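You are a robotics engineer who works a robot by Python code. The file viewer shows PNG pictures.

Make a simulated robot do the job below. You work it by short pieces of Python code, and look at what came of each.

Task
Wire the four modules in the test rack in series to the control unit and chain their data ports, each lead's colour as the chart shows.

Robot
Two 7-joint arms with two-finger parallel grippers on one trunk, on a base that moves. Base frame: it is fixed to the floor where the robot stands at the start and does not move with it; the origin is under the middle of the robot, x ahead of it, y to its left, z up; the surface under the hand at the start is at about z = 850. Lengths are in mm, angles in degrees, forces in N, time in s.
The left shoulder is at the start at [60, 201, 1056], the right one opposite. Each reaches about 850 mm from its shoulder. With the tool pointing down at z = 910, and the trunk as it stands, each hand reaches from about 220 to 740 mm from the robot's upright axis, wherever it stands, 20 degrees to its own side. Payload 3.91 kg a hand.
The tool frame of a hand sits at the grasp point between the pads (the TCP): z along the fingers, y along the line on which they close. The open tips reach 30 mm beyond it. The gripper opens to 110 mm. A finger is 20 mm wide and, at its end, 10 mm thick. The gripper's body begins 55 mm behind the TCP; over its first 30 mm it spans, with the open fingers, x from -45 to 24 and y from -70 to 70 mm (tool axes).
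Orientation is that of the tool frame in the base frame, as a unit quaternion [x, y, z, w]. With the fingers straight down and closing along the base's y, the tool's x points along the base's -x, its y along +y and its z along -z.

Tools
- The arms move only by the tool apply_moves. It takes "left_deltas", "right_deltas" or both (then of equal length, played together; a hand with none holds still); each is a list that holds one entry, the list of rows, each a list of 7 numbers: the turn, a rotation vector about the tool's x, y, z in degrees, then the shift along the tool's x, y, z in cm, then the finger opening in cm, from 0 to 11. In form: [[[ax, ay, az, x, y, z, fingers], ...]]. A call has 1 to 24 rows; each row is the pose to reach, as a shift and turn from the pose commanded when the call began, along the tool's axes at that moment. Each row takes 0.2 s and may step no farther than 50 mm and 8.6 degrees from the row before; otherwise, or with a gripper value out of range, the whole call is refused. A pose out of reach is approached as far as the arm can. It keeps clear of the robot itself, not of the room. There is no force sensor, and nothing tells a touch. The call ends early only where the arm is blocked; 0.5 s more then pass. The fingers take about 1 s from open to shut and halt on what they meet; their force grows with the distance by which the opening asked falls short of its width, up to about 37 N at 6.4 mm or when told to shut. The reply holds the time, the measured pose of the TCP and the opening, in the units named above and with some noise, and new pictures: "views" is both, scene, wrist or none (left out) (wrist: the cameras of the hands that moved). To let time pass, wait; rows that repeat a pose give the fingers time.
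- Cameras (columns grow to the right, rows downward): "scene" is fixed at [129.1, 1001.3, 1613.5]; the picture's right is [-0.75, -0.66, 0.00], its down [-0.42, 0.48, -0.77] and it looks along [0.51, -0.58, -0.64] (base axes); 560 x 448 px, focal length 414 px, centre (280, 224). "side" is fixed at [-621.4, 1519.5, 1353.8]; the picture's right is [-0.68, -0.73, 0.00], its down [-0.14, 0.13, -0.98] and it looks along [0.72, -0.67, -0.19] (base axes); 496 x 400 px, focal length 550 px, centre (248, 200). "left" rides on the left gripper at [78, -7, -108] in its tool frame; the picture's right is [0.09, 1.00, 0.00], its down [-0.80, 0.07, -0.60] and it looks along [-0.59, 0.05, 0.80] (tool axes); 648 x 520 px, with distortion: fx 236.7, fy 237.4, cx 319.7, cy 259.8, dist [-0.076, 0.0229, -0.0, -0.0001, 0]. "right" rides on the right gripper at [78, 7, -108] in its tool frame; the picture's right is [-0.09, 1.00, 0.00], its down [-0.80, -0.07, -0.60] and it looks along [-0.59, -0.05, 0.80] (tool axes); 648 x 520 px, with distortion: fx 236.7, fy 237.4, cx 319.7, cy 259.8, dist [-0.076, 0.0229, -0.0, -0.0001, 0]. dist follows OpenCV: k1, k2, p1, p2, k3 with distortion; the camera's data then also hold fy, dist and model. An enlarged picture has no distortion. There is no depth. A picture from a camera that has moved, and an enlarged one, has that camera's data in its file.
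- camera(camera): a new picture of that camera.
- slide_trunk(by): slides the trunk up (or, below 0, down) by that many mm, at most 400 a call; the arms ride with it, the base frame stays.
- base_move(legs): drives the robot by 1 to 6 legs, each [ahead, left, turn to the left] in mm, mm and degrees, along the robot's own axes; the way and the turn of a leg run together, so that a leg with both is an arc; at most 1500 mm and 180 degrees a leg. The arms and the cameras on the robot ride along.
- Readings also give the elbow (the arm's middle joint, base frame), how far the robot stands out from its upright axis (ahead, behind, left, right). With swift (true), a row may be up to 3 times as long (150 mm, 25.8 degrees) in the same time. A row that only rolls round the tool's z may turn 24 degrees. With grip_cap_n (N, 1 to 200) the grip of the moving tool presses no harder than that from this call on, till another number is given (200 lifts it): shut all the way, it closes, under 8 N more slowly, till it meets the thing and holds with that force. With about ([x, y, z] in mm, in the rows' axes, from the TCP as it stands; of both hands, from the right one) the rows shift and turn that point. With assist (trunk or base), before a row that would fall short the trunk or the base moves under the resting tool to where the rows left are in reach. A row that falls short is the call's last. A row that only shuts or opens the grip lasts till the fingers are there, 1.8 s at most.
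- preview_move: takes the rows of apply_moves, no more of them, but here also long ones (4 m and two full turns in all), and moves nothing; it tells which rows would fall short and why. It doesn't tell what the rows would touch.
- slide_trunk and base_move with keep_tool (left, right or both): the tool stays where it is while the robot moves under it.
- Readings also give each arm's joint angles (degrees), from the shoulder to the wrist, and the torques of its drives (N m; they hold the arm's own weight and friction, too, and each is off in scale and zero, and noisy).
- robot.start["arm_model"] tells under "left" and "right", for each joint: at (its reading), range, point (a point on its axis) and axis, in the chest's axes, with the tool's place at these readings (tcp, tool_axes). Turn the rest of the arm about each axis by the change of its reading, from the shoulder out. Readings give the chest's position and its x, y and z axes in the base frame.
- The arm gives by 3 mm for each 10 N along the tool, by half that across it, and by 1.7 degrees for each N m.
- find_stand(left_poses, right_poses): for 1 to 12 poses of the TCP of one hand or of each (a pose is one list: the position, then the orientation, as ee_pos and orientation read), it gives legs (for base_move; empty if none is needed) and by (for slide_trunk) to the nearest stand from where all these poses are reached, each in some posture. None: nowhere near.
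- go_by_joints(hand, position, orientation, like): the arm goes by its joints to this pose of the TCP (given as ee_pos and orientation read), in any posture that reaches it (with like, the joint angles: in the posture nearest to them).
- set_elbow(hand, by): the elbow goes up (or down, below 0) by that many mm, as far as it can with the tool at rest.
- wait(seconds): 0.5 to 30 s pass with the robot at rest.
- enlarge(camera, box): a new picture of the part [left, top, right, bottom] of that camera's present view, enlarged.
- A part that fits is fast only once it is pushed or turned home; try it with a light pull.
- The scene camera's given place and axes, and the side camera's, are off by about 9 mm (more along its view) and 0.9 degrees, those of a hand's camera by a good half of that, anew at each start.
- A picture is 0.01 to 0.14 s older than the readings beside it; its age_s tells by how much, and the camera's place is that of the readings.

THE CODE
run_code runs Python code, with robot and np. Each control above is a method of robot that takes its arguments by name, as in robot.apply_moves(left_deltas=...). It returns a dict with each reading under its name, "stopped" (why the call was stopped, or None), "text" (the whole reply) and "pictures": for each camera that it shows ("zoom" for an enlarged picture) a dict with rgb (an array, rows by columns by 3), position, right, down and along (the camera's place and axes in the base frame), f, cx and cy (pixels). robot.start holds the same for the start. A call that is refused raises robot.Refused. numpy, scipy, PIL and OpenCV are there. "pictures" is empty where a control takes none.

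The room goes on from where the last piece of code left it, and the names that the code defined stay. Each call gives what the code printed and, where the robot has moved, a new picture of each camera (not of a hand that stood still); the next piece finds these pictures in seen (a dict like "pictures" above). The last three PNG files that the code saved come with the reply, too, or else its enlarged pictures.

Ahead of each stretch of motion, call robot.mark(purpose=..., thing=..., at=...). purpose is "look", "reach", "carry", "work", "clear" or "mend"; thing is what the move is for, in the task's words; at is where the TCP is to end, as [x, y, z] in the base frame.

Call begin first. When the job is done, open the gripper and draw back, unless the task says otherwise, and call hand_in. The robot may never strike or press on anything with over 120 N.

Request:
begin()

```text
The code runs in /workdir/runs/start0.
t: 0.0
left_ee_pos: [242.1, 374.1, 1080.5]
left_orientation: [0.0, 1.0, 0.0, -0.001]
left_width: 109.9
left_joint angles: [15.6, -19.1, -6.4, 117.1, -21.4, 75.2, -17.5]
left_joint torques: [-0.08, -2.35, 2.05, -5.74, 0.03, 0.01, 0.04]
left_elbow: [-45.5, 281.5, 1370.2]
right_ee_pos: [376.8, 7.6, 1103.7]
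right_orientation: [0.001, 1.0, -0.001, -0.001]
right_width: 110.2
right_joint angles: [-44.7, 25.2, -4.0, 91.2, -13.6, 77.4, 45.5]
right_joint torques: [-3.25, -9.65, 1.28, -6.68, 0.09, 0.07, 0.02]
right_elbow: [163.7, -210.1, 1375.5]
trunk travel left (down, up): [-500.0, 90.0]
robot x, y, heading: [-1.1, -0.7, 0.0]
stands out: [430.0, 287.0, 445.0, 298.0]
chest position: [1.0, 1.9, 1056.8]
chest axes: [[1.0, 0.0, -0.0009], [0.0, 1.0, -0.0007], [0.0009, 0.0007, 1.0]]
at 0 s; pictures: scene, right, left, side
```

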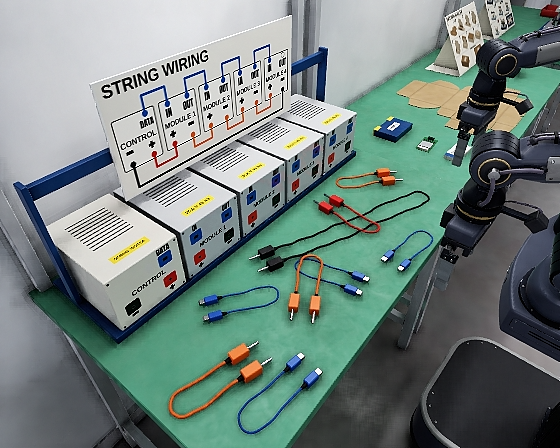

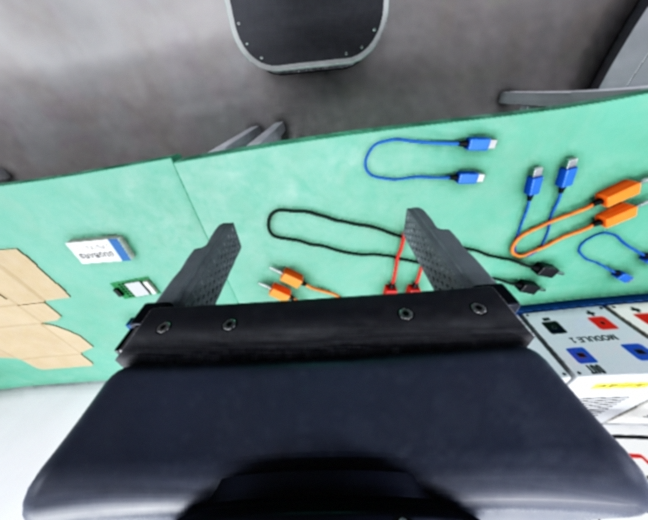

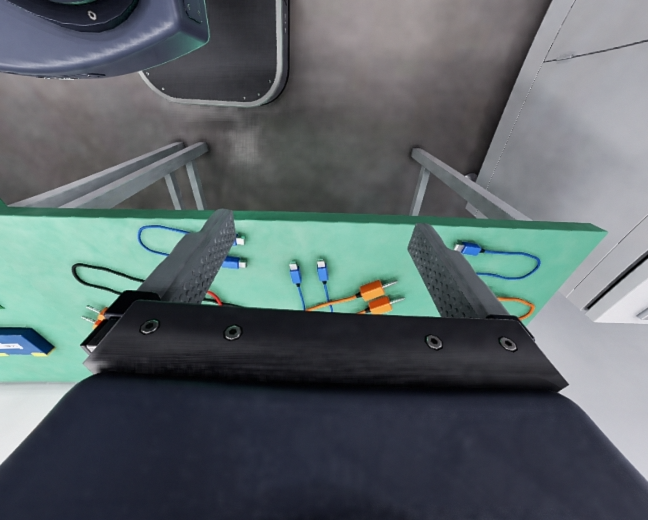

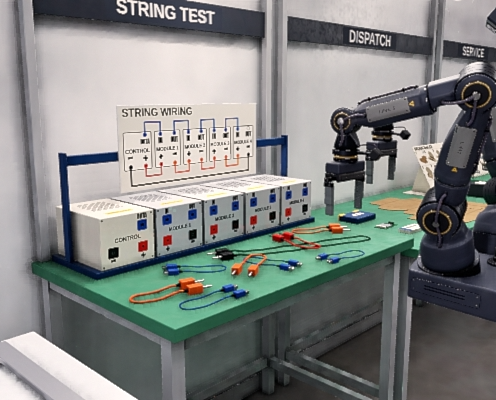

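```python
import numpy as np
from PIL import Image
print(robot.start.keys())
print(robot.start["arm_model"])
def save(p,name):
    Image.fromarray(p['rgb']).save(name)
z=robot.enlarge(camera="scene",box=[80,10,310,200]); save(z['pictures']['zoom'],'a.png'); print({k:v for k,v in z['pictures']['zoom'].items() if k!='rgb'}, z['pictures']['zoom']['rgb'].shape)
z=robot.enlarge(camera="side",box=[105,95,270,200]); save(z['pictures']['zoom'],'b.png')
z=robot.enlarge(camera="side",box=[90,170,320,290]); save(z['pictures']['zoom'],'c.png')
```

```text
dict_keys(['stopped', 'text', 't', 'left_ee_pos', 'left_orientation', 'left_width', 'left_joint angles', 'left_joint torques', 'left_elbow', 'right_ee_pos', 'right_orientation', 'right_width', 'right_joint angles', 'right_joint torques', 'right_elbow', 'trunk travel left (down, up)', 'robot x, y, heading', 'stands out', 'chest position', 'chest axes', 'pictures', 'arm_model'])
{'left': {'at': [15.57, -19.14, -6.43, 117.07, -21.41, 75.23, -17.49], 'range': [[-129.0, 129.0], [-84.0, 118.0], [-147.0, 147.0], [2.0, 152.0], [-164.0, 164.0], [-115.0, 115.0], [-172.0, 172.0]], 'point': [[59.2, 145.5, -150.8], [59.1, 200.6, 0.4], [27.0, 225.0, 93.5], [-47.9, 281.9, 310.6], [44.2, 311.0, 285.2], [239.9, 372.7, 231.3], [239.9, 372.7, 161.3]], 'axis': [[-0.0008, 0.3422, 0.9396], [-0.2681, 0.9051, -0.3299], [0.3166, -0.2406, -0.9176], [-0.3683, 0.8602, -0.3527], [-0.9225, -0.2908, 0.254], [-0.3006, 0.9538, 0.0005], [-0.0009, -0.0008, 1.0]], 'slides': [False, False, False, False, False, False, False], 'tcp': [240.1, 372.9, 26.3], 'tool_axes': [[-1.0, 0.0, -0.0009], [0.0, 1.0, 0.0008], [0.0009, 0.0008, -1.0]]}, 'right': {'at': [-44.7, 25.22, -4.01, 91.16, -13.64, 77.41, 45.46], 'range': [[-129.0, 129.0], [-84.0, 118.0], [-147.0, 147.0], [2.0, 152.0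], [-164.0, 164.0], [-115.0, 115.0], [-172.0, 172.0]], 'point': [[59.2, -146.9, -151.0], [59.1, -202.2, 0.1], [89.7, -205.2, 96.7], [161.1, -212.1, 322.2], [229.5, -142.6, 300.6], [374.7, 5.0, 254.6], [374.8, 5.1, 184.6]], 'axis': [[0.0008, 0.3436, -0.9391], [-0.7037, 0.6675, 0.2436], [0.302, -0.0294, 0.9529], [-0.657, 0.7179, 0.2304], [0.6846, 0.696, -0.2168], [-0.7129, 0.7012, 0.0002], [0.0007, 0.001, -1.0]], 'slides': [False, False, False, False, False, False, False], 'tcp': [374.9, 5.2, 49.6], 'tool_axes': [[-1.0, -0.0002, -0.0007], [-0.0002, 1.0, 0.001], [0.0007, 0.001, -1.0]]}}
{'position': array([ 129.1, 1001.3, 1613.5]), 'right': array([-0.7515, -0.6597,  0.    ]), 'down': array([-0.4214,  0.4801, -0.7693]), 'along': array([ 0.5075, -0.5782, -0.6389]), 'f': 976.6, 'cx': 480.4, 'cy': 504.6, 'age_s': 0.066} (448, 560, 3)
at 0 s; pictures: a.png, b.png, c.png
```

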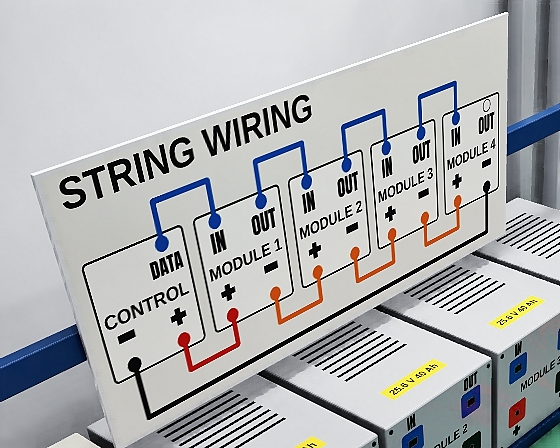

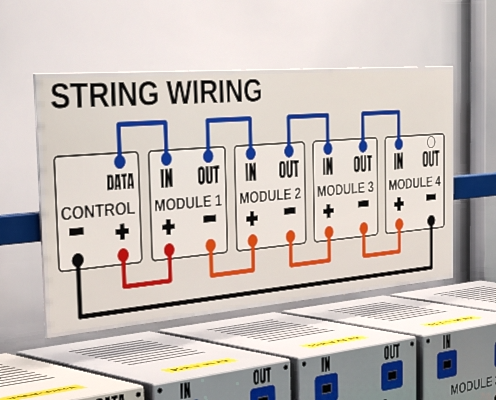

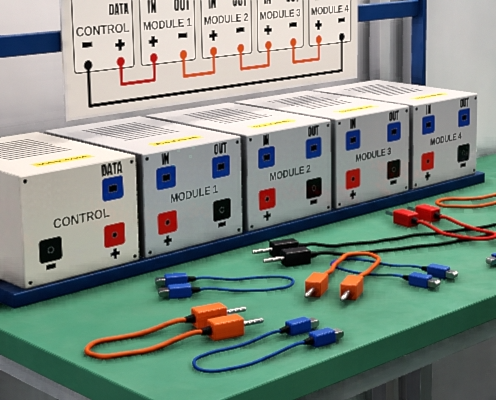

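```python
Z={}
def zoom(cam,box,name,scale=1):
    z=robot.enlarge(camera=cam,box=box)['pictures']['zoom']
    Z[name]=z
    im=Image.fromarray(z['rgb'])
    if scale!=1: im=im.resize((im.width*scale,im.height*scale),Image.LANCZOS)
    im.save(name+'.png')
    return z
zoom('scene',[110,190,250,330],'a',2)
zoom('scene',[220,110,370,250],'b',2)
zoom('side',[100,200,200,275],'c',2)
for k in 'abc': print({kk:v for kk,v in Z[k].items() if kk!='rgb'})
```

```text
{'position': array([ 129.1, 1001.3, 1613.5]), 'right': array([-0.7515, -0.6597,  0.    ]), 'down': array([-0.4214,  0.4801, -0.7693]), 'along': array([ 0.5075, -0.5782, -0.6389]), 'f': 1325.3, 'cx': 600.0, 'cy': 108.8, 'age_s': 0.066}
{'position': array([ 129.1, 1001.3, 1613.5]), 'right': array([-0.7515, -0.6597,  0.    ]), 'down': array([-0.4214,  0.4801, -0.7693]), 'along': array([ 0.5075, -0.5782, -0.6389]), 'f': 1325.3, 'cx': 232.0, 'cy': 364.8, 'age_s': 0.066}
{'position': array([-621.4, 1519.5, 1353.8]), 'right': array([-0.6818, -0.7315,  0.    ]), 'down': array([-0.1425,  0.1328, -0.9808]), 'along': array([ 0.7175, -0.6687, -0.1948]), 'f': 2725.5, 'cx': 734.1, 'cy': 14.0, 'age_s': 0.108}
at 0 s; pictures: a.png, b.png, c.png
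```

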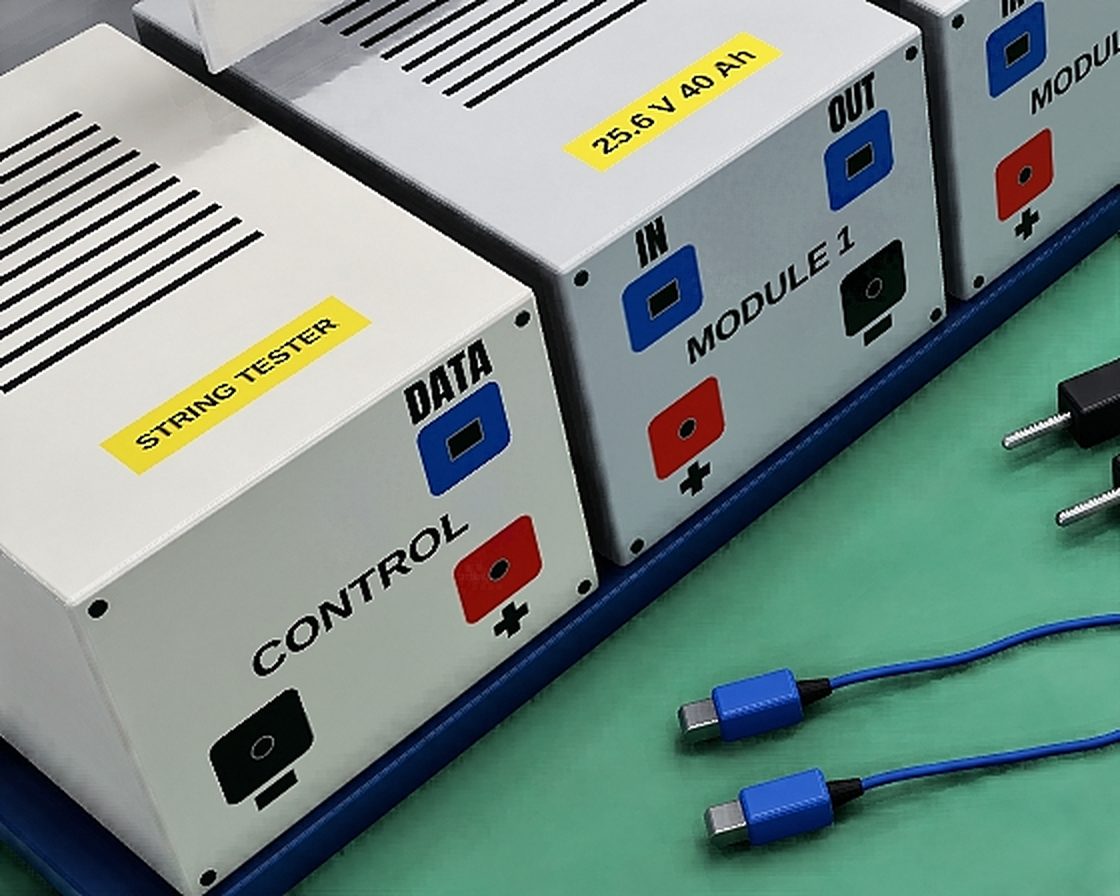

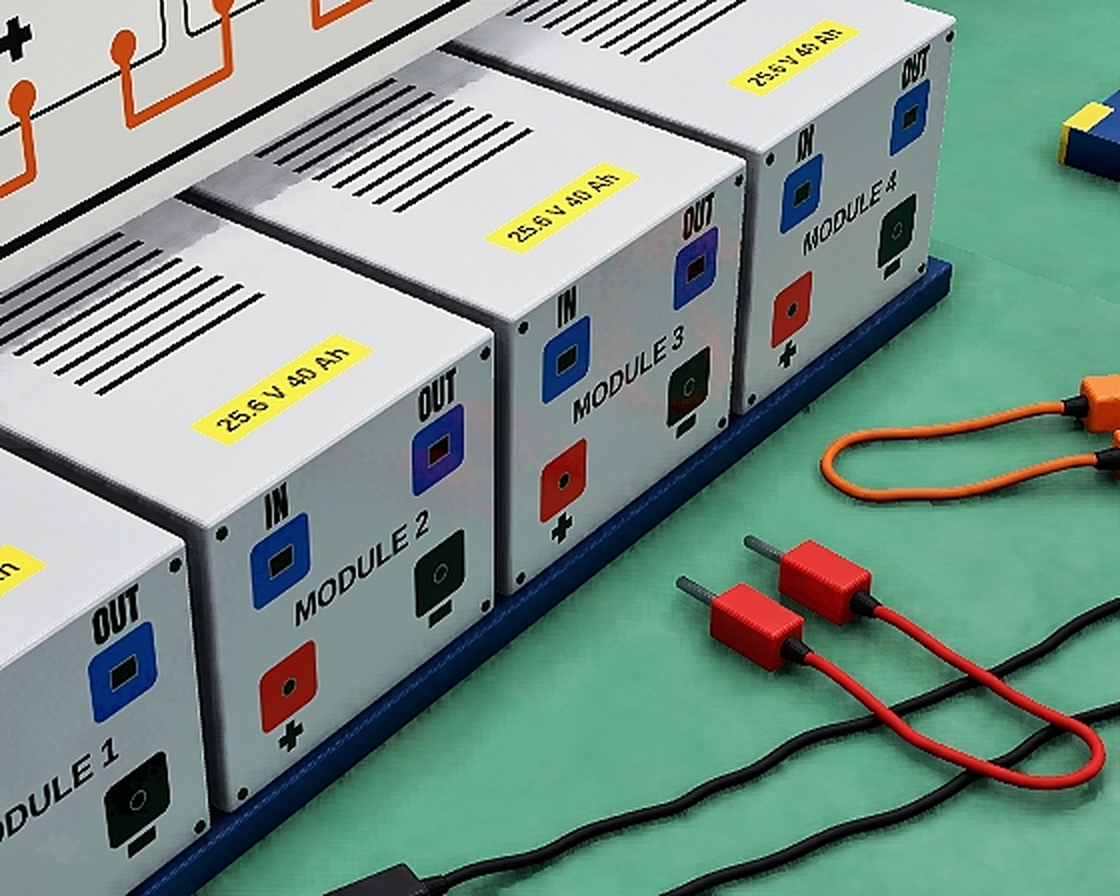

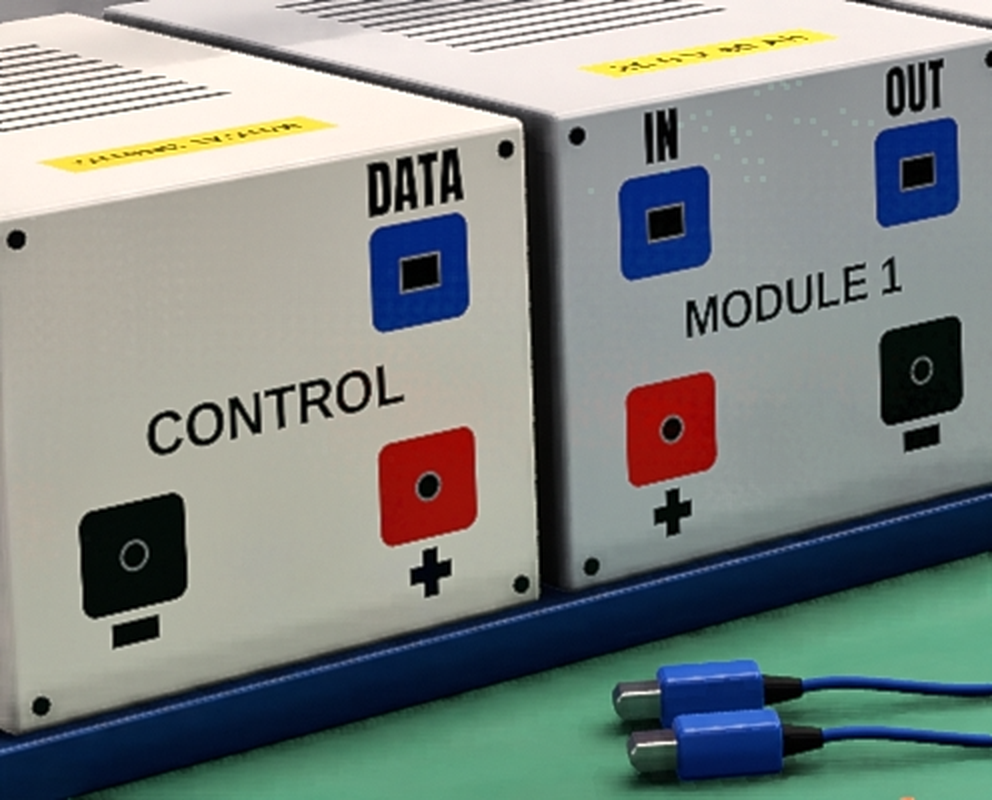

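```python
zoom('scene',[235,160,440,324],'a',2)
zoom('scene',[155,275,345,440],'b',2)
zoom('side',[120,215,390,325],'c',2)
for k in 'abc': print({kk:v for kk,v in Z[k].items() if kk!='rgb'})
```

```text
{'position': array([ 129.1, 1001.3, 1613.5]), 'right': array([-0.7515, -0.6597,  0.    ]), 'down': array([-0.4214,  0.4801, -0.7693]), 'along': array([ 0.5075, -0.5782, -0.6389]), 'f': 1131.4, 'cx': 122.9, 'cy': 174.8, 'age_s': 0.066}
{'position': array([ 129.1, 1001.3, 1613.5]), 'right': array([-0.7515, -0.6597,  0.    ]), 'down': array([-0.4214,  0.4801, -0.7693]), 'along': array([ 0.5075, -0.5782, -0.6389]), 'f': 1124.5, 'cx': 361.5, 'cy': -138.5, 'age_s': 0.066}
{'position': array([-621.4, 1519.5, 1353.8]), 'right': array([-0.6818, -0.7315,  0.    ]), 'down': array([-0.1425,  0.1328, -0.9808]), 'along': array([ 0.7175, -0.6687, -0.1948]), 'f': 1009.4, 'cx': 235.1, 'cy': 71.4, 'age_s': 0.108}
at 0 s; pictures: a.png, b.png, c.png
```

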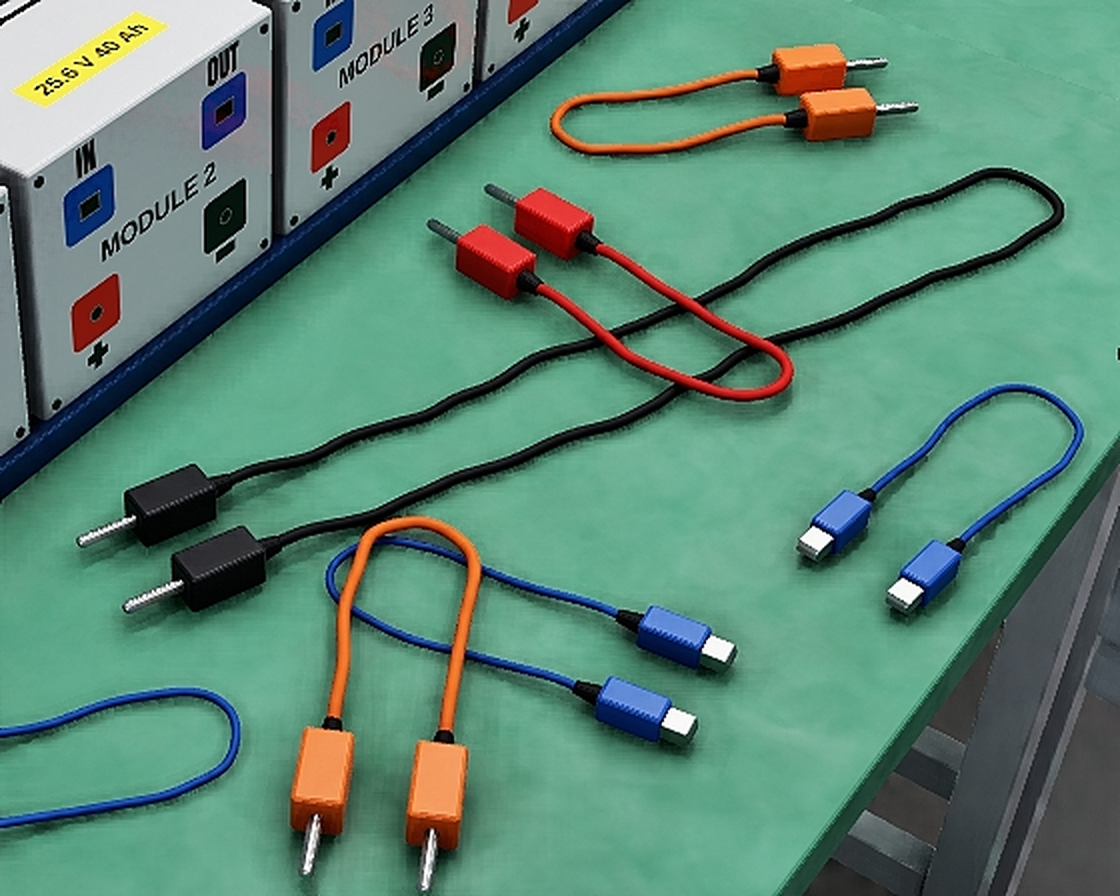

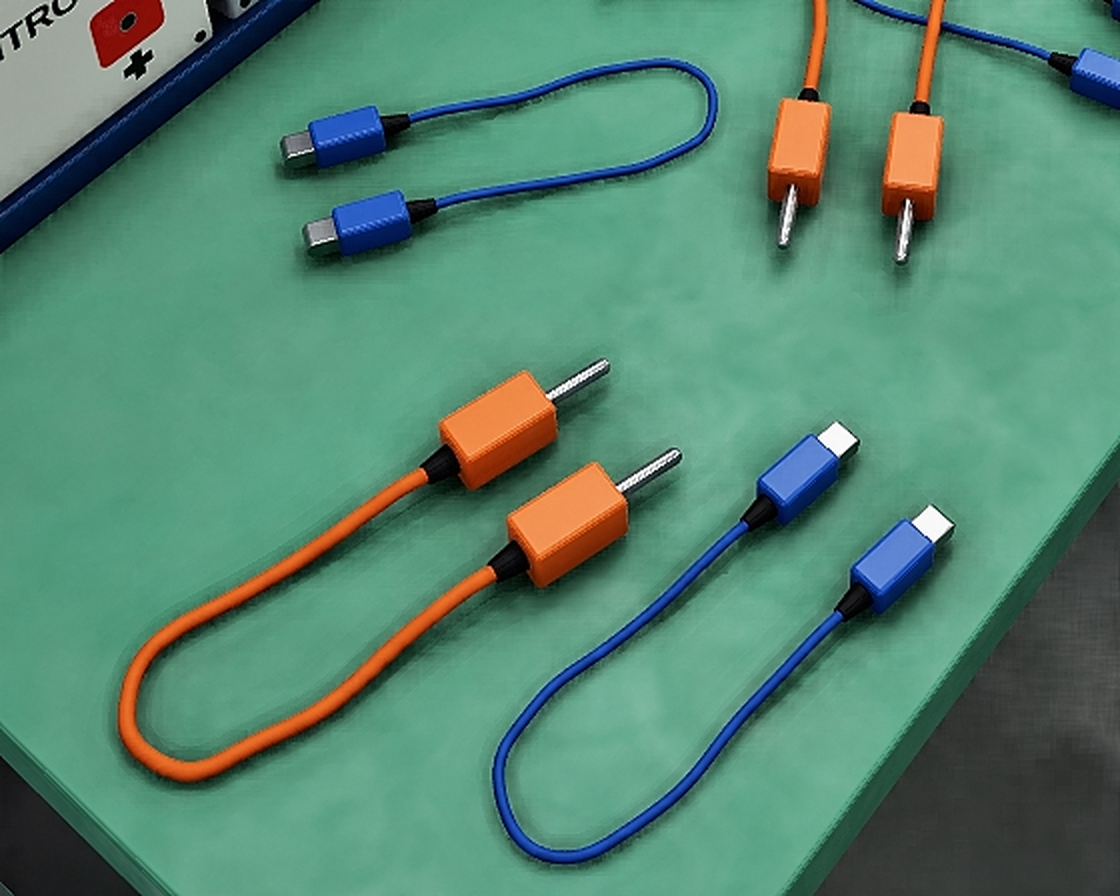

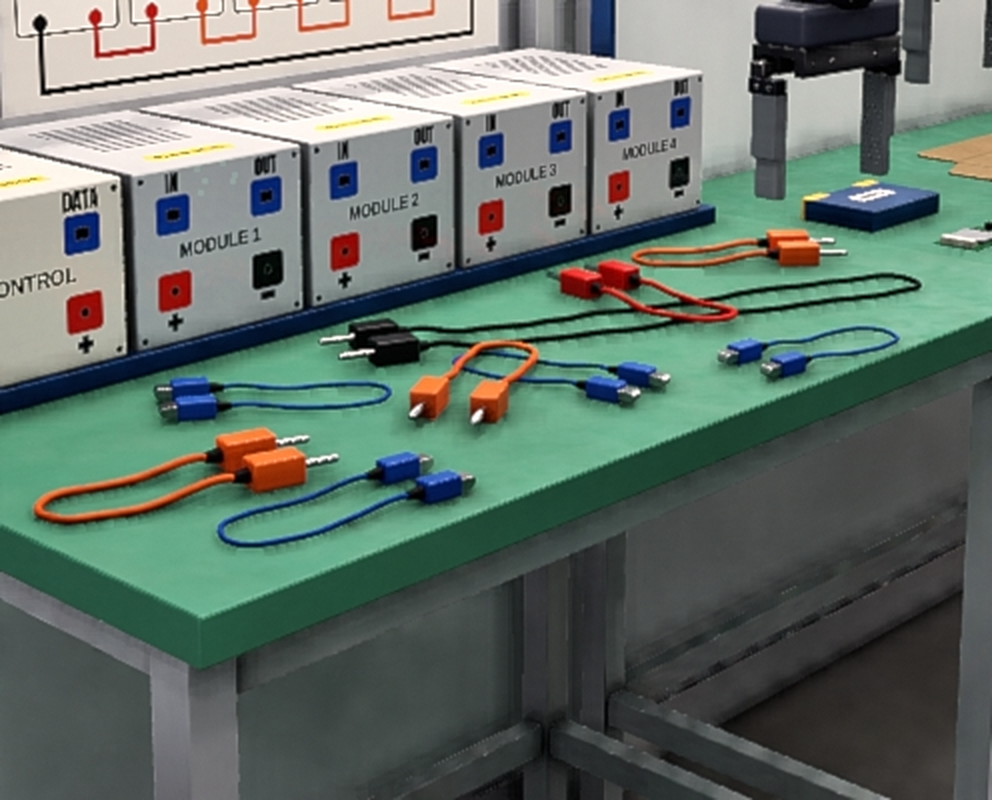

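```python
import cv2
from scipy.spatial.transform import Rotation as Rot
S0=robot.start['pictures']
for k,p in S0.items(): print(k,{kk:v for kk,v in p.items() if kk!='rgb'})
def ray(p,uv):
    u,v=uv
    if p.get('dist') is not None:
        K=np.array([[p['f'],0,p['cx']],[0,p.get('fy',p['f']),p['cy']],[0,0,1.]])
        x,y=cv2.undistortPoints(np.array([[[u,v]]],float),K,np.array(p['dist'],float))[0,0]
    else:
        x=(u-p['cx'])/p['f']; y=(v-p['cy'])/p.get('fy',p['f'])
    d=np.array(p['along'])+x*np.array(p['right'])+y*np.array(p['down'])
    return np.array(p['position'],float),d/np.linalg.norm(d)
def tri(obs):
    A=np.zeros((3,3));b=np.zeros(3);R=[]
    for p,uv in obs:
        o,d=ray(p,uv);M=np.eye(3)-np.outer(d,d);A+=M;b+=M@o;R.append((o,M))
    X=np.linalg.solve(A,b)
    return X,[round(float(np.linalg.norm(M@(X-o))),1) for o,M in R]
def onz(p,uv,z):
    o,d=ray(p,uv); return o+d*(z-o[2])/d[2]
sc=S0['scene'];sd=S0['side']
for n,a,b in [('C-',(133.5,307),(113.5,253.5)),('C+',(170.3,279),(143.2,246.5)),('CD',(165,258.6),(142.4,225)),('4-',(332.7,146),(305,191.5)),('4O',(334.7,128.5),(305.2,175))]:
    print(n,tri([(sc,a),(sd,b)]))
A,B,C=Z['a'],Z['b'],Z['c']
def h(x): return (x[0]/2,x[1]/2)
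for n,z,a,b in [('blacktip1',A,(80,542),(320,342)),('blacktip2',A,(126,608),(340,356)),('o1tip',A,(886,63),(833,240)),('o3tip',B,(607,365),(308,439)),('o3tip2',B,(680,454),(338,459))]:
    print(n,tri([(z,h(a)),(C,h(b))]))
```

```text
scene {'position': array([ 129.1, 1001.3, 1613.5]), 'right': array([-0.7515, -0.6597,  0.    ]), 'down': array([-0.4214,  0.4801, -0.7693]), 'along': array([ 0.5075, -0.5782, -0.6389]), 'f': 414.2, 'cx': 280.0, 'cy': 224.0, 'age_s': 0.066}
right {'position': array([ 299.4,   12.9, 1213.6]), 'right': array([ 0.0873,  0.9961, -0.0012]), 'down': array([ 0.8019, -0.0696,  0.5934]), 'along': array([ 0.5911, -0.0528, -0.8049]), 'f': 236.7, 'cx': 319.7, 'cy': 259.8, 'fy': 237.4, 'dist': array([-0.076 ,  0.0229, -0.    , -0.0001,  0.    ]), 'model': 'radial', 'age_s': 0.027}
left {'position': array([ 163.1,  366.9, 1189.9]), 'right': array([-0.0883,  0.9961, -0.001 ]), 'down': array([0.8013, 0.0717, 0.5939]), 'along': array([ 0.5917,  0.0516, -0.8046]), 'f': 236.7, 'cx': 319.7, 'cy': 259.8, 'fy': 237.4, 'dist': array([-0.076 ,  0.0229, -0.    , -0.0001,  0.    ]), 'model': 'radial', 'age_s': 0.047}
side {'position': array([-621.4, 1519.5, 1353.8]), 'right': array([-0.6818, -0.7315,  0.    ]), 'down': array([-0.1425,  0.1328, -0.9808]), 'along': array([ 0.7175, -0.6687, -0.1948]), 'f': 549.5, 'cx': 248.0, 'cy': 200.0, 'age_s': 0.108}
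C- (array([747.30100448, 774.23182376, 898.76672889]), [3.8, 3.8])
C+ (array([755.91224652, 669.90611735, 896.87157832]), [3.6, 3.6])
CD (array([756.34519919, 669.92176002, 963.11188916]), [4.0, 4.0])
4- (array([763.04621929, -25.78512975, 965.21239177]), [33.3, 33.3])
4O (array([ 760.6936714 ,  -23.30083916, 1028.90339807]), [32.8, 32.8])
blacktip1 (array([706.21491952, 463.28335716, 840.70752544]), [1.6, 1.6])
blacktip2 (array([657.305406  , 481.50701588, 842.88631038]), [2.1, 2.1])
o1tip (array([ 626.7065872 , -170.55406604,  841.33079168]), [3.9, 3.9])
o3tip (array([509.13142595, 634.45961681, 844.65307211]), [2.6, 2.6])
o3tip2 (array([460.69628191, 645.01817817, 844.60112669]), [2.4, 2.4])
at 0 s; pictures: none, as the robot has not moved
```

```python
r=robot.camera(camera='right'); print(r['text'])
zoom('right',[440,110,648,300],'a',2)
zoom('right',[510,280,648,400],'b',1)
zoom('left',[220,200,560,330],'c',2)
for k in 'abc': print({kk:v for kk,v in Z[k].items() if kk!='rgb'},Z[k]['rgb'].shape)
```

```text
taken
{'position': array([ 299.4,   12.9, 1213.6]), 'right': array([ 0.0873,  0.9961, -0.0012]), 'down': array([ 0.8019, -0.0696,  0.5934]), 'along': array([ 0.5911, -0.0528, -0.8049]), 'f': 609.9, 'cx': -257.5, 'cy': 410.2, 'age_s': 0.027} (520, 648, 3)
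{'position': array([ 299.4,   12.9, 1213.6]), 'right': array([ 0.0873,  0.9961, -0.0012]), 'down': array([ 0.8019, -0.0696,  0.5934]), 'along': array([ 0.5911, -0.0528, -0.8049]), 'f': 960.1, 'cx': -777.5, 'cy': -85.5, 'age_s': 0.027} (520, 648, 3)
{'position': array([ 163.1,  366.9, 1189.9]), 'right': array([-0.0883,  0.9961, -0.001 ]), 'down': array([0.8013, 0.0717, 0.5939]), 'along': array([ 0.5917,  0.0516, -0.8046]), 'f': 429.5, 'cx': 184.2, 'cy': 249.7, 'age_s': 0.047} (520, 648, 3)
at 0 s; pictures: a.png, b.png, c.png
```

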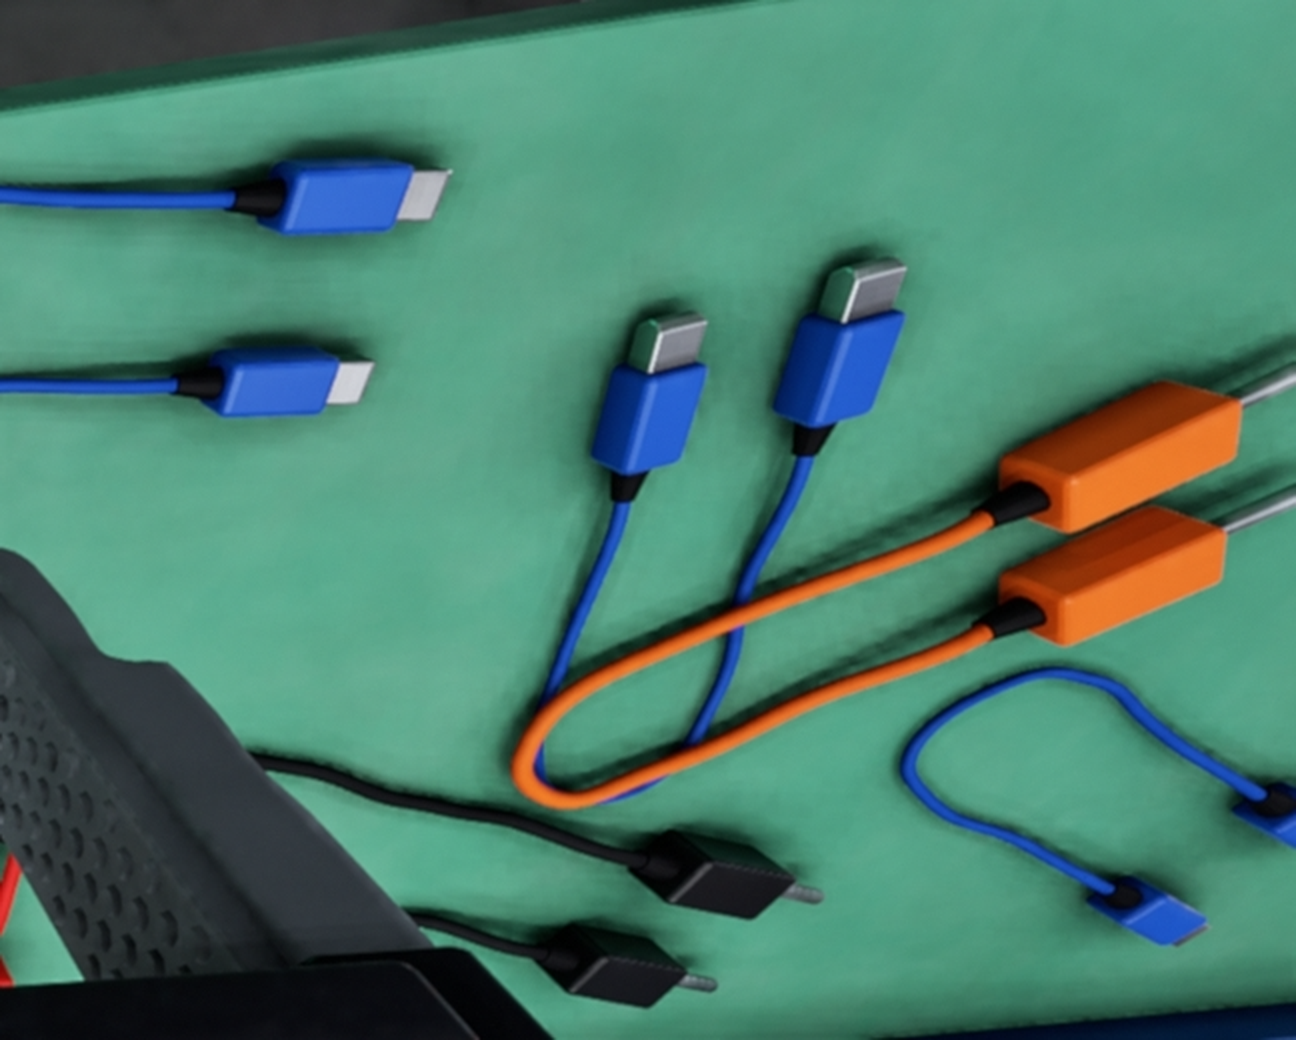

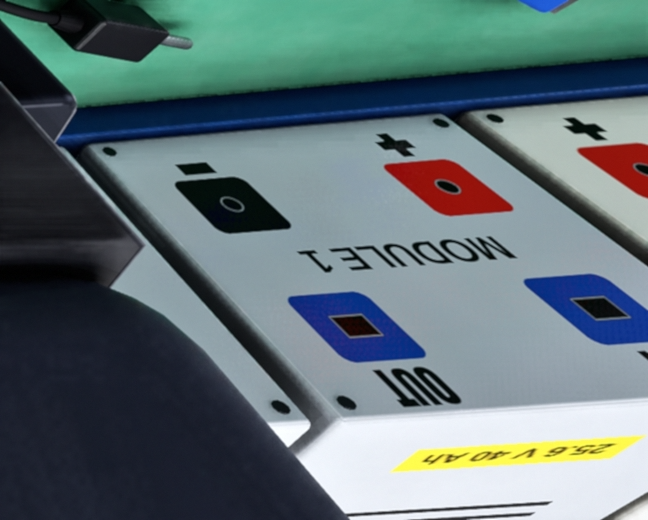

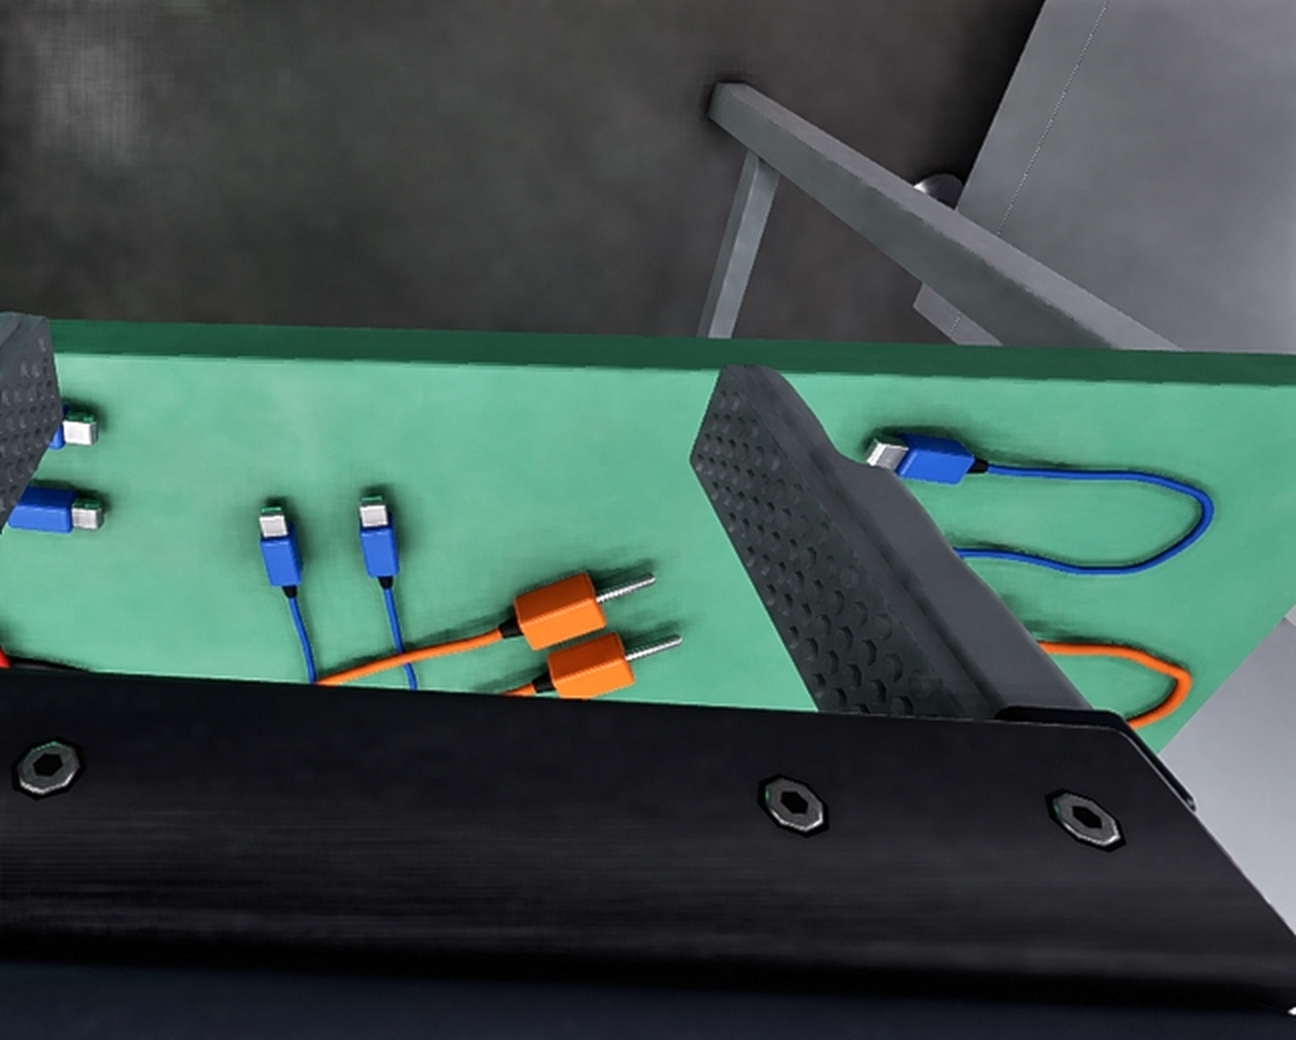

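```python
from scipy.optimize import least_squares
from scipy import ndimage as ndi
from PIL import ImageDraw
np.set_printoptions(precision=2,suppress=True,linewidth=160)
CORR={c:np.zeros(6) for c in ['scene','side','left','right']}
def nomR(p):
    R=np.column_stack([p['right'],p['down'],p['along']]).astype(float)
    U,_,Vt=np.linalg.svd(R); return U@Vt
def campose(p,corr=None):
    c=CORR[p['cam']] if corr is None else corr
    R=nomR(p); pos=np.array(p['position'],float)
    R2=R@Rot.from_rotvec(np.radians(c[:3])).as_matrix(); pos2=pos+R@c[3:]
    if 'fix' in p and corr is None:
        f=p['fix']; R2=Rot.from_rotvec(np.radians(f[:3])).as_matrix()@R2; pos2=pos2+f[3:]
    return R2,pos2
def proj(p,X):
    R,o=campose(p); Y=(np.atleast_2d(X)-o)@R
    x=Y[:,0]/Y[:,2]; y=Y[:,1]/Y[:,2]
    if p.get('dist') is not None:
        k=p['dist']; r2=x*x+y*y; s=1+k[0]*r2+k[1]*r2*r2; x=x*s; y=y*s
    uv=np.column_stack([p['cx']+p['f']*x,p['cy']+p.get('fy',p['f'])*y])
    return uv if np.ndim(X)>1 else uv[0]
def norm_xy(p,uv):
    u,v=uv
    if p.get('dist') is not None:
        K=np.array([[p['f'],0,p['cx']],[0,p.get('fy',p['f']),p['cy']],[0,0,1.]])
        return cv2.undistortPoints(np.array([[[u,v]]],float),K,np.array(p['dist'],float))[0,0]
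    return np.array([(u-p['cx'])/p['f'],(v-p['cy'])/p.get('fy',p['f'])])
def ray(p,uv):
    R,o=campose(p); x,y=norm_xy(p,uv); d=R@np.array([x,y,1.]); return o,d/np.linalg.norm(d)
def pic(cam):
    p=robot.camera(camera=cam)['pictures'][cam]; p['cam']=cam; return p
def zoom(cam,box,name=None,scale=1):
    z=robot.enlarge(camera=cam,box=[int(round(b)) for b in box])['pictures']['zoom']; z['cam']=cam
    if name:
        Z[name]=z; im=Image.fromarray(z['rgb'])
        if scale!=1: im=im.resize((int(im.width*scale),int(im.height*scale)),Image.LANCZOS)
        im.save(name+'.png')
    return z
SIZE={'scene':(560,448),'side':(496,400),'left':(648,520),'right':(648,520)}
def zoom_at(base,X,mag=6,name=None,scale=1):
    cam=base['cam']; W,H=SIZE[cam]; u,v=proj(base,np.array(X,float)); w,hh=W/mag/2,H/mag/2
    u=np.clip(u,w,W-w); v=np.clip(v,hh,H-hh)
    return zoom(cam,[u-w,v-hh,u+w,v+hh],name,scale)
for k in S0: S0[k]['cam']=k
def rectify(p,O,a,b,ha,hb,res=0.2):
    A=np.arange(-ha,ha+1e-6,res); B=np.arange(-hb,hb+1e-6,res)
    G=O+A[None,:,None]*a+B[:,None,None]*b
    uv=proj(p,G.reshape(-1,3)).reshape(len(B),len(A),2).astype(np.float32)-0.5
    im=cv2.remap(p['rgb'],uv[...,0],uv[...,1],cv2.INTER_LINEAR,borderValue=(255,255,255))
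    return im,A,B
def sheet(ims,name,cols=5,labels=None):
    h=max(i.shape[0] for i in ims); w=max(i.shape[1] for i in ims); rows=(len(ims)+cols-1)//cols
    S=Image.new('RGB',(w*min(cols,len(ims)),h*rows),'white')
    for k,i in enumerate(ims):
        S.paste(Image.fromarray(i),((k%cols)*w,(k//cols)*h))
        if labels: ImageDraw.Draw(S).text(((k%cols)*w+2,(k//cols)*h+2),str(labels[k]),fill=(255,0,255))
    S.save(name+'.png')
# rough socket pixels in the scene camera
rough={'C-':(133.5,307),'C+':(170.3,279),'CD':(165,258.6),'1+':(199.8,256.8),'1I':(196,236.8),'1-':(229,234.8),'1O':(226.8,215.2),
'2+':(252.6,217.3),'2I':(251.3,197.5),'2-':(276.3,199.6),'2O':(276,180.3),'3+':(295.5,185.2),'3I':(296,166),'3-':(315,170.5),'3O':(316.2,152),
'4+':(331.3,158.3),'4I':(332.8,140.2),'4-':(347.6,146),'4O':(349.6,128.6)}
P={}
for n,uv in rough.items():
    o,d=ray(S0['scene'],uv); P[n]=o+d*(755-o[0])/d[0]; print(n,P[n],proj(S0['side'],P[n]))
```

```text
C- [755.   775.39 892.97] [110.5  254.78]
C+ [755.   674.49 900.61] [140.75 245.59]
CD [755.   675.09 967.24] [139.72 223.92]
1+ [755.   584.72 906.67] [165.69 238.23]
1I [755.   585.69 972.38] [164.8  217.58]
1- [755.   486.57 913.37] [191.06 230.73]
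1O [755.   487.05 977.88] [190.53 211.12]
2+ [755.   399.53 918.39] [212.06 224.79]
2I [755.   400.34 984.31] [211.61 205.36]
2- [755.   303.98 924.34] [233.64 218.56]
2O [755.   304.64 989.33] [233.4 200. ]
3+ [755.   219.83 929.79] [251.49 213.35]
3I [755.   220.07 995.01] [251.46 195.2 ]
3- [755.   127.41 936.06] [269.96 207.89]
3O [755.   127.27 999.71] [270.12 190.67]
4+ [755.    44.1  941.37] [285.68 203.32]
4I [ 755.     44.89 1004.94] [285.76 186.59]
4- [755.   -45.31 947.47] [301.64 198.59]
4O [ 755.    -45.07 1009.37] [301.9  182.71]
at 0 s; pictures: none, as the robot has not moved
```

```python
for n,uv in rough.items():
    P[n]=onz(S0['scene'],uv,897 if n[1] in '+-' else 963); print(n,P[n],proj(S0['side'],P[n]))
dv=P['C-']-P['4-']; dv[2]=0; U=dv/np.linalg.norm(dv); N=np.array([U[1],-U[0],0]); UP=np.array([0,0,1.]); print(U,N)
def sockmask(im,kind):
    f=im.astype(float); R,G,B=f[...,0],f[...,1],f[...,2]
    if kind=='+': s=(R-np.maximum(G,B))/(R+G+B+30); return s
    if kind=='-': return -(R+G+B)/765
    return (B-G)/(R+G+B+30)
def det_sock(p,X,kind,half=30,res=0.2):
    im,A,B=rectify(p,X,-U,-UP,half,half,res)
    s=ndi.gaussian_filter(sockmask(im,kind),1.0)
    if kind=='-':
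        lo=np.percentile(s,30); hi=np.percentile(s,90)
    else:
        lo=np.percentile(s,30); hi=np.percentile(s,90)
    m=s>(lo+hi)/2
    m=ndi.binary_fill_holes(ndi.binary_closing(m,iterations=1))
    m=ndi.binary_opening(m,structure=np.ones((5,5)),iterations=8)
    lab,k=ndi.label(m)
    if k==0: return None,im,None
    sizes=ndi.sum(m,lab,range(1,k+1)); j=np.argmax(sizes)+1
    m0=ndi.binary_fill_holes(ndi.binary_closing(s>(lo+hi)/2,iterations=1))
    mm=ndi.binary_dilation(lab==j,iterations=3)&m0
    cy,cx=ndi.center_of_mass(mm)
    ys,xs=np.nonzero(mm)
    w=mm[int(cy)-30:int(cy)+30].sum(1).mean()*res; hh=mm[:,int(cx)-30:int(cx)+30].sum(0).mean()*res
    Xc=X+(A[0]+cx*res)*(-U)+(B[0]+cy*res)*(-UP)
    out=im.copy(); e=mm^ndi.binary_erosion(mm); out[e]=(255,255,0); cv2.drawMarker(out,(int(round(cx)),int(round(cy))),(0,255,0),cv2.MARKER_CROSS,9,1)
    return proj(p,Xc),out,(round(w,1),round(hh,1))
OBS=[]
def addobs(p,name,uv,sig_px=0.7):
    q={k:v for k,v in p.items() if k!='rgb'}
    OBS.append(dict(p=q,name=name,xy=norm_xy(p,uv),sig=sig_px/p['f']))
tmp={}
for cam in ['scene','side']:
    ims=[];labs=[]
    for n in rough:
        X=P[n].copy()
        for it in range(2):
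            if it==0: z=zoom_at(S0[cam],X,6)
            uv,out,sz=det_sock(z,X,n[1] if n[1] in '+-' else 'D',half=34 if it==0 else 26)
            o,d=ray(z,uv); X=o+d*((P[n]-o)@N)/(d@N)
        tmp[cam,n]=(z,uv); ims.append(out); labs.append(f'{n} {sz}')
    sheet(ims,'s_'+cam,5,labs)
```

```text
C- [751.5  776.65 897.  ] [110.65 253.78]
C+ [758.17 672.83 897.  ] [140.7  246.43]
CD [759.1  672.95 963.  ] [139.65 224.95]
1+ [763.56 579.02 897.  ] [165.72 240.38]
1I [764.16 579.61 963.  ] [164.83 219.74]
1- [769.64 474.54 897.  ] [191.39 234.16]
1O [769.65 475.01 963.  ] [190.86 214.37]
2+ [774.26 381.01 897.  ] [212.77 229.07]
2I [776.19 379.99 963.  ] [212.39 209.79]
2- [779.83 276.32 897.  ] [234.89 223.76]
2O [781.4  275.25 963.  ] [234.73 205.21]
3+ [785.02 182.35 897.  ] [253.31 219.32]
3I [787.4  179.63 963.  ] [253.44 201.27]
3- [791.09  77.02 897.  ] [272.5  214.67]
3O [792.43  75.   963.  ] [272.78 197.32]
4+ [796.32 -19.1  897.  ] [288.9  210.72]
4I [798.13 -21.02 963.  ] [289.14 193.9 ]
4- [ 802.43 -124.62  897.  ] [305.67 206.66]
4O [ 803.04 -125.37  963.  ] [306.02 190.47]
[-0.06  1.    0.  ] [1.   0.06 0.  ]
at 0 s; pictures: s_scene.png, s_side.png
```

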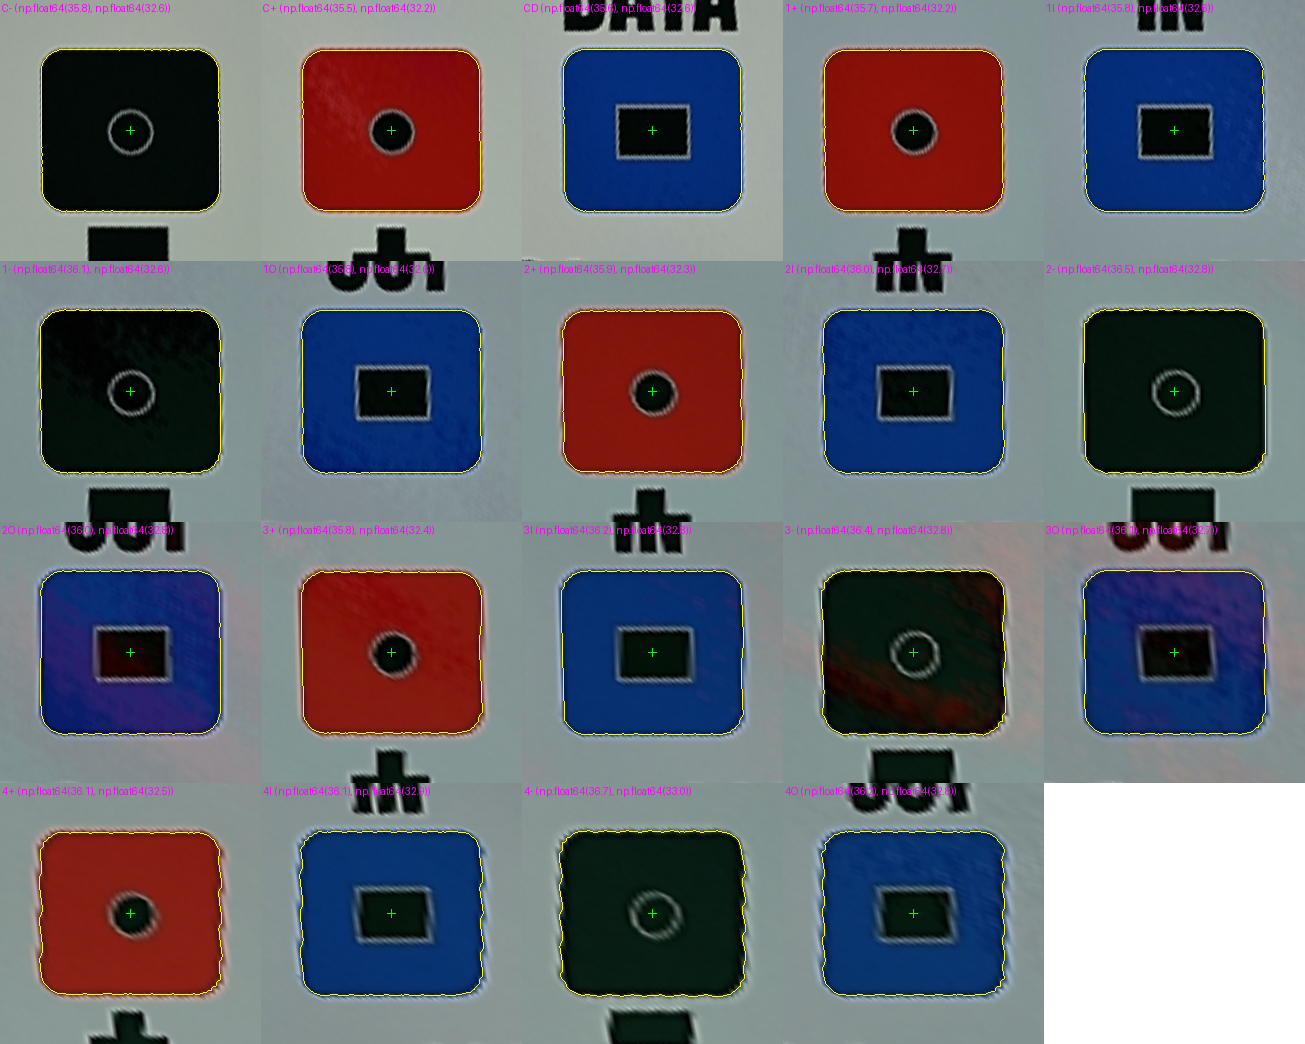

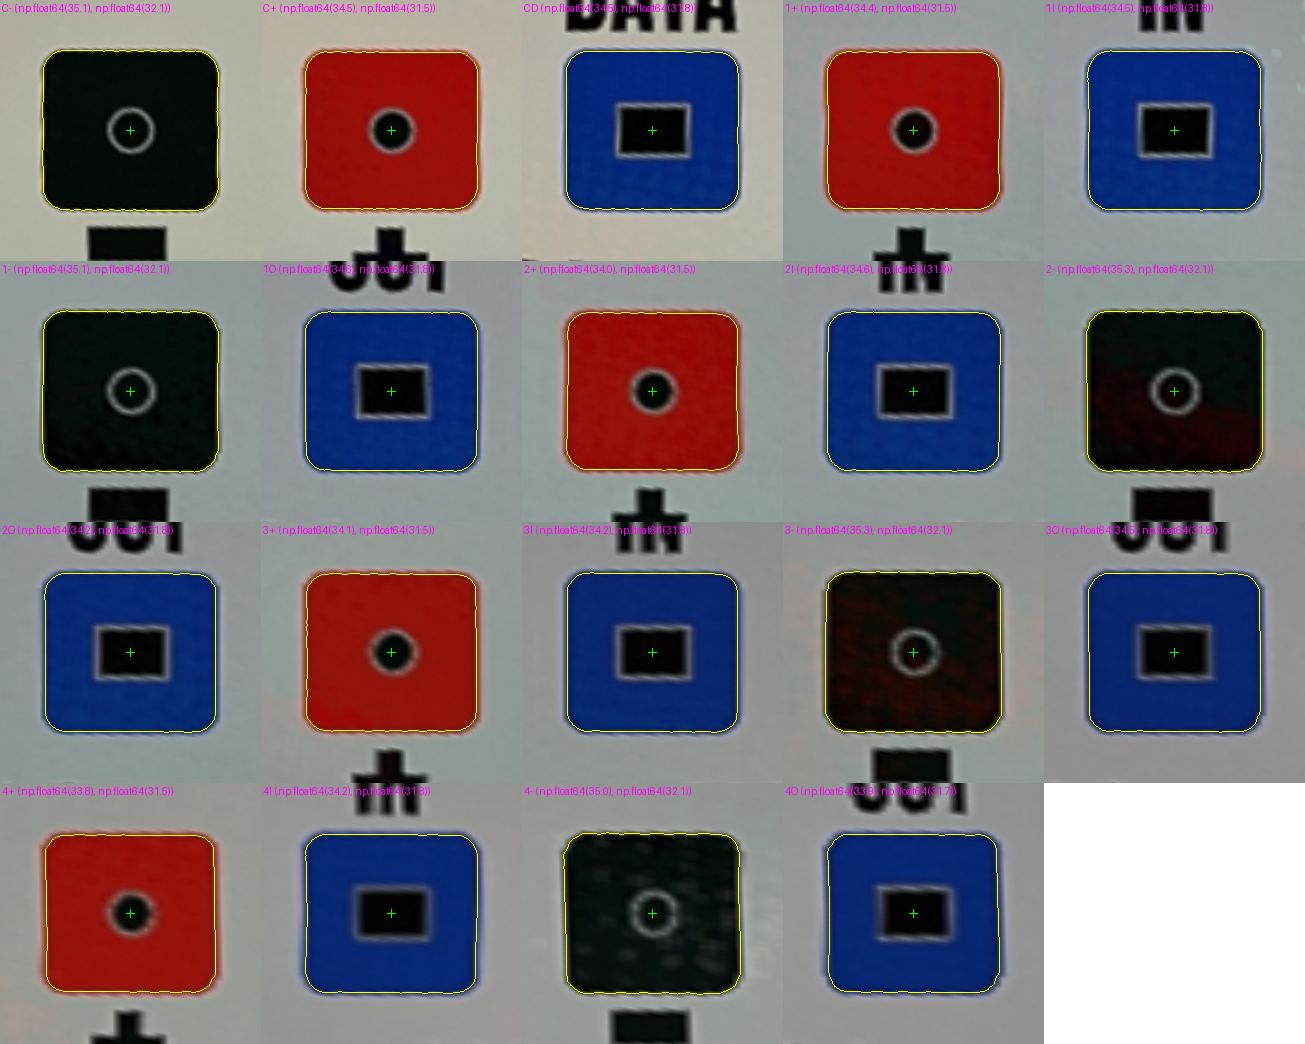

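```python
for (cam,n),(z,uv) in tmp.items(): addobs(z,n,uv,0.5)
A['cam']='scene';B['cam']='scene';C['cam']='side'
init={'O1a':(A,(886,63),(758,74)),'O1b':(A,(918,106),(787,119)),'Ra':(A,(486,187),(599,247)),'Rb':(A,(430,223),(540,287)),
'Ka':(A,(80,542),(229,481)),'Kb':(A,(126,608),(279,541)),'O2a':(A,(306,872),(333,718)),'O2b':(A,(425,889),(447,731)),
'B2a':(A,(733,659),(617,614)),'B2b':(A,(694,731),(575,686)),'B3a':(A,(806,553),(873,491)),'B3b':(A,(896,606),(962,540)),
'B1a':(B,(283,153),(411,119)),'B1b':(B,(306,241),(437,204)),'O3a':(B,(607,365),(423,475)),'O3b':(B,(680,454),(491,572)),
'B4a':(B,(849,431),(745,525)),'B4b':(B,(944,514),(840,615))}
PL={}
for n,(z,t,b) in init.items():
    zz=841 if n[0]=='B' else 846
    T=onz(z,h(t),zz);Bk=onz(z,h(b),zz); d=T-Bk; L=np.linalg.norm(d); d/=L
    c=Bk+d*(28 if n[0]=='B' else 34)
    PL[n]=np.array([*c,np.degrees(np.arctan2(d[1],d[0])),0,0]); print(n,PL[n],round(L,1))
zoom_at(S0['scene'],PL['O3b'][:3],6,'a',2); zoom_at(S0['scene'],PL['B4a'][:3],6,'b',2); zoom_at(S0['right'],PL['B2a'][:3],6,'c',1.6);
```

```text
O1a [ 654.52 -131.28  846.   -130.      0.      0.  ] 83.4
O1b [ 615.37  -99.96  846.   -128.99    0.      0.  ] 83.7
Ra [683.18 106.16 846.    -3.23   0.     0.  ] 82.4
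Rb [686.75 156.79 846.    -4.85   0.     0.  ] 81.8
Ka [688.09 421.29 846.    72.28   0.     0.  ] 83.4
Kb [641.5  437.15 846.    72.98   0.     0.  ] 84.5
O2a [522.85 502.38 846.   121.98   0.     0.  ] 84.8
O2b [480.58 475.18 846.   121.33   0.     0.  ] 86.1
B2a [ 456.76  327.56  841.   -168.44    0.      0.  ] 57.2
B2b [ 445.95  376.68  841.   -166.73    0.      0.  ] 56.5
B3a [437.14 207.19 841.    87.58   0.     0.  ] 60.2
B3b [387.28 209.59 841.    87.83   0.     0.  ] 60.8
B1a [679.03 624.59 841.    60.88   0.     0.  ] 57.2
B1b [635.78 649.32 841.    61.28   0.     0.  ] 56.7
O3a [ 521.23  685.85  846.   -103.11    0.      0.  ] 83.8
O3b [ 473.03  696.6   846.   -103.36    0.      0.  ] 84.2
B4a [423.   623.66 841.   -94.23   0.     0.  ] 57.3
B4b [373.65 627.98 841.   -94.07   0.     0.  ] 57.5
at 0 s; pictures: a.png, b.png, c.png
```

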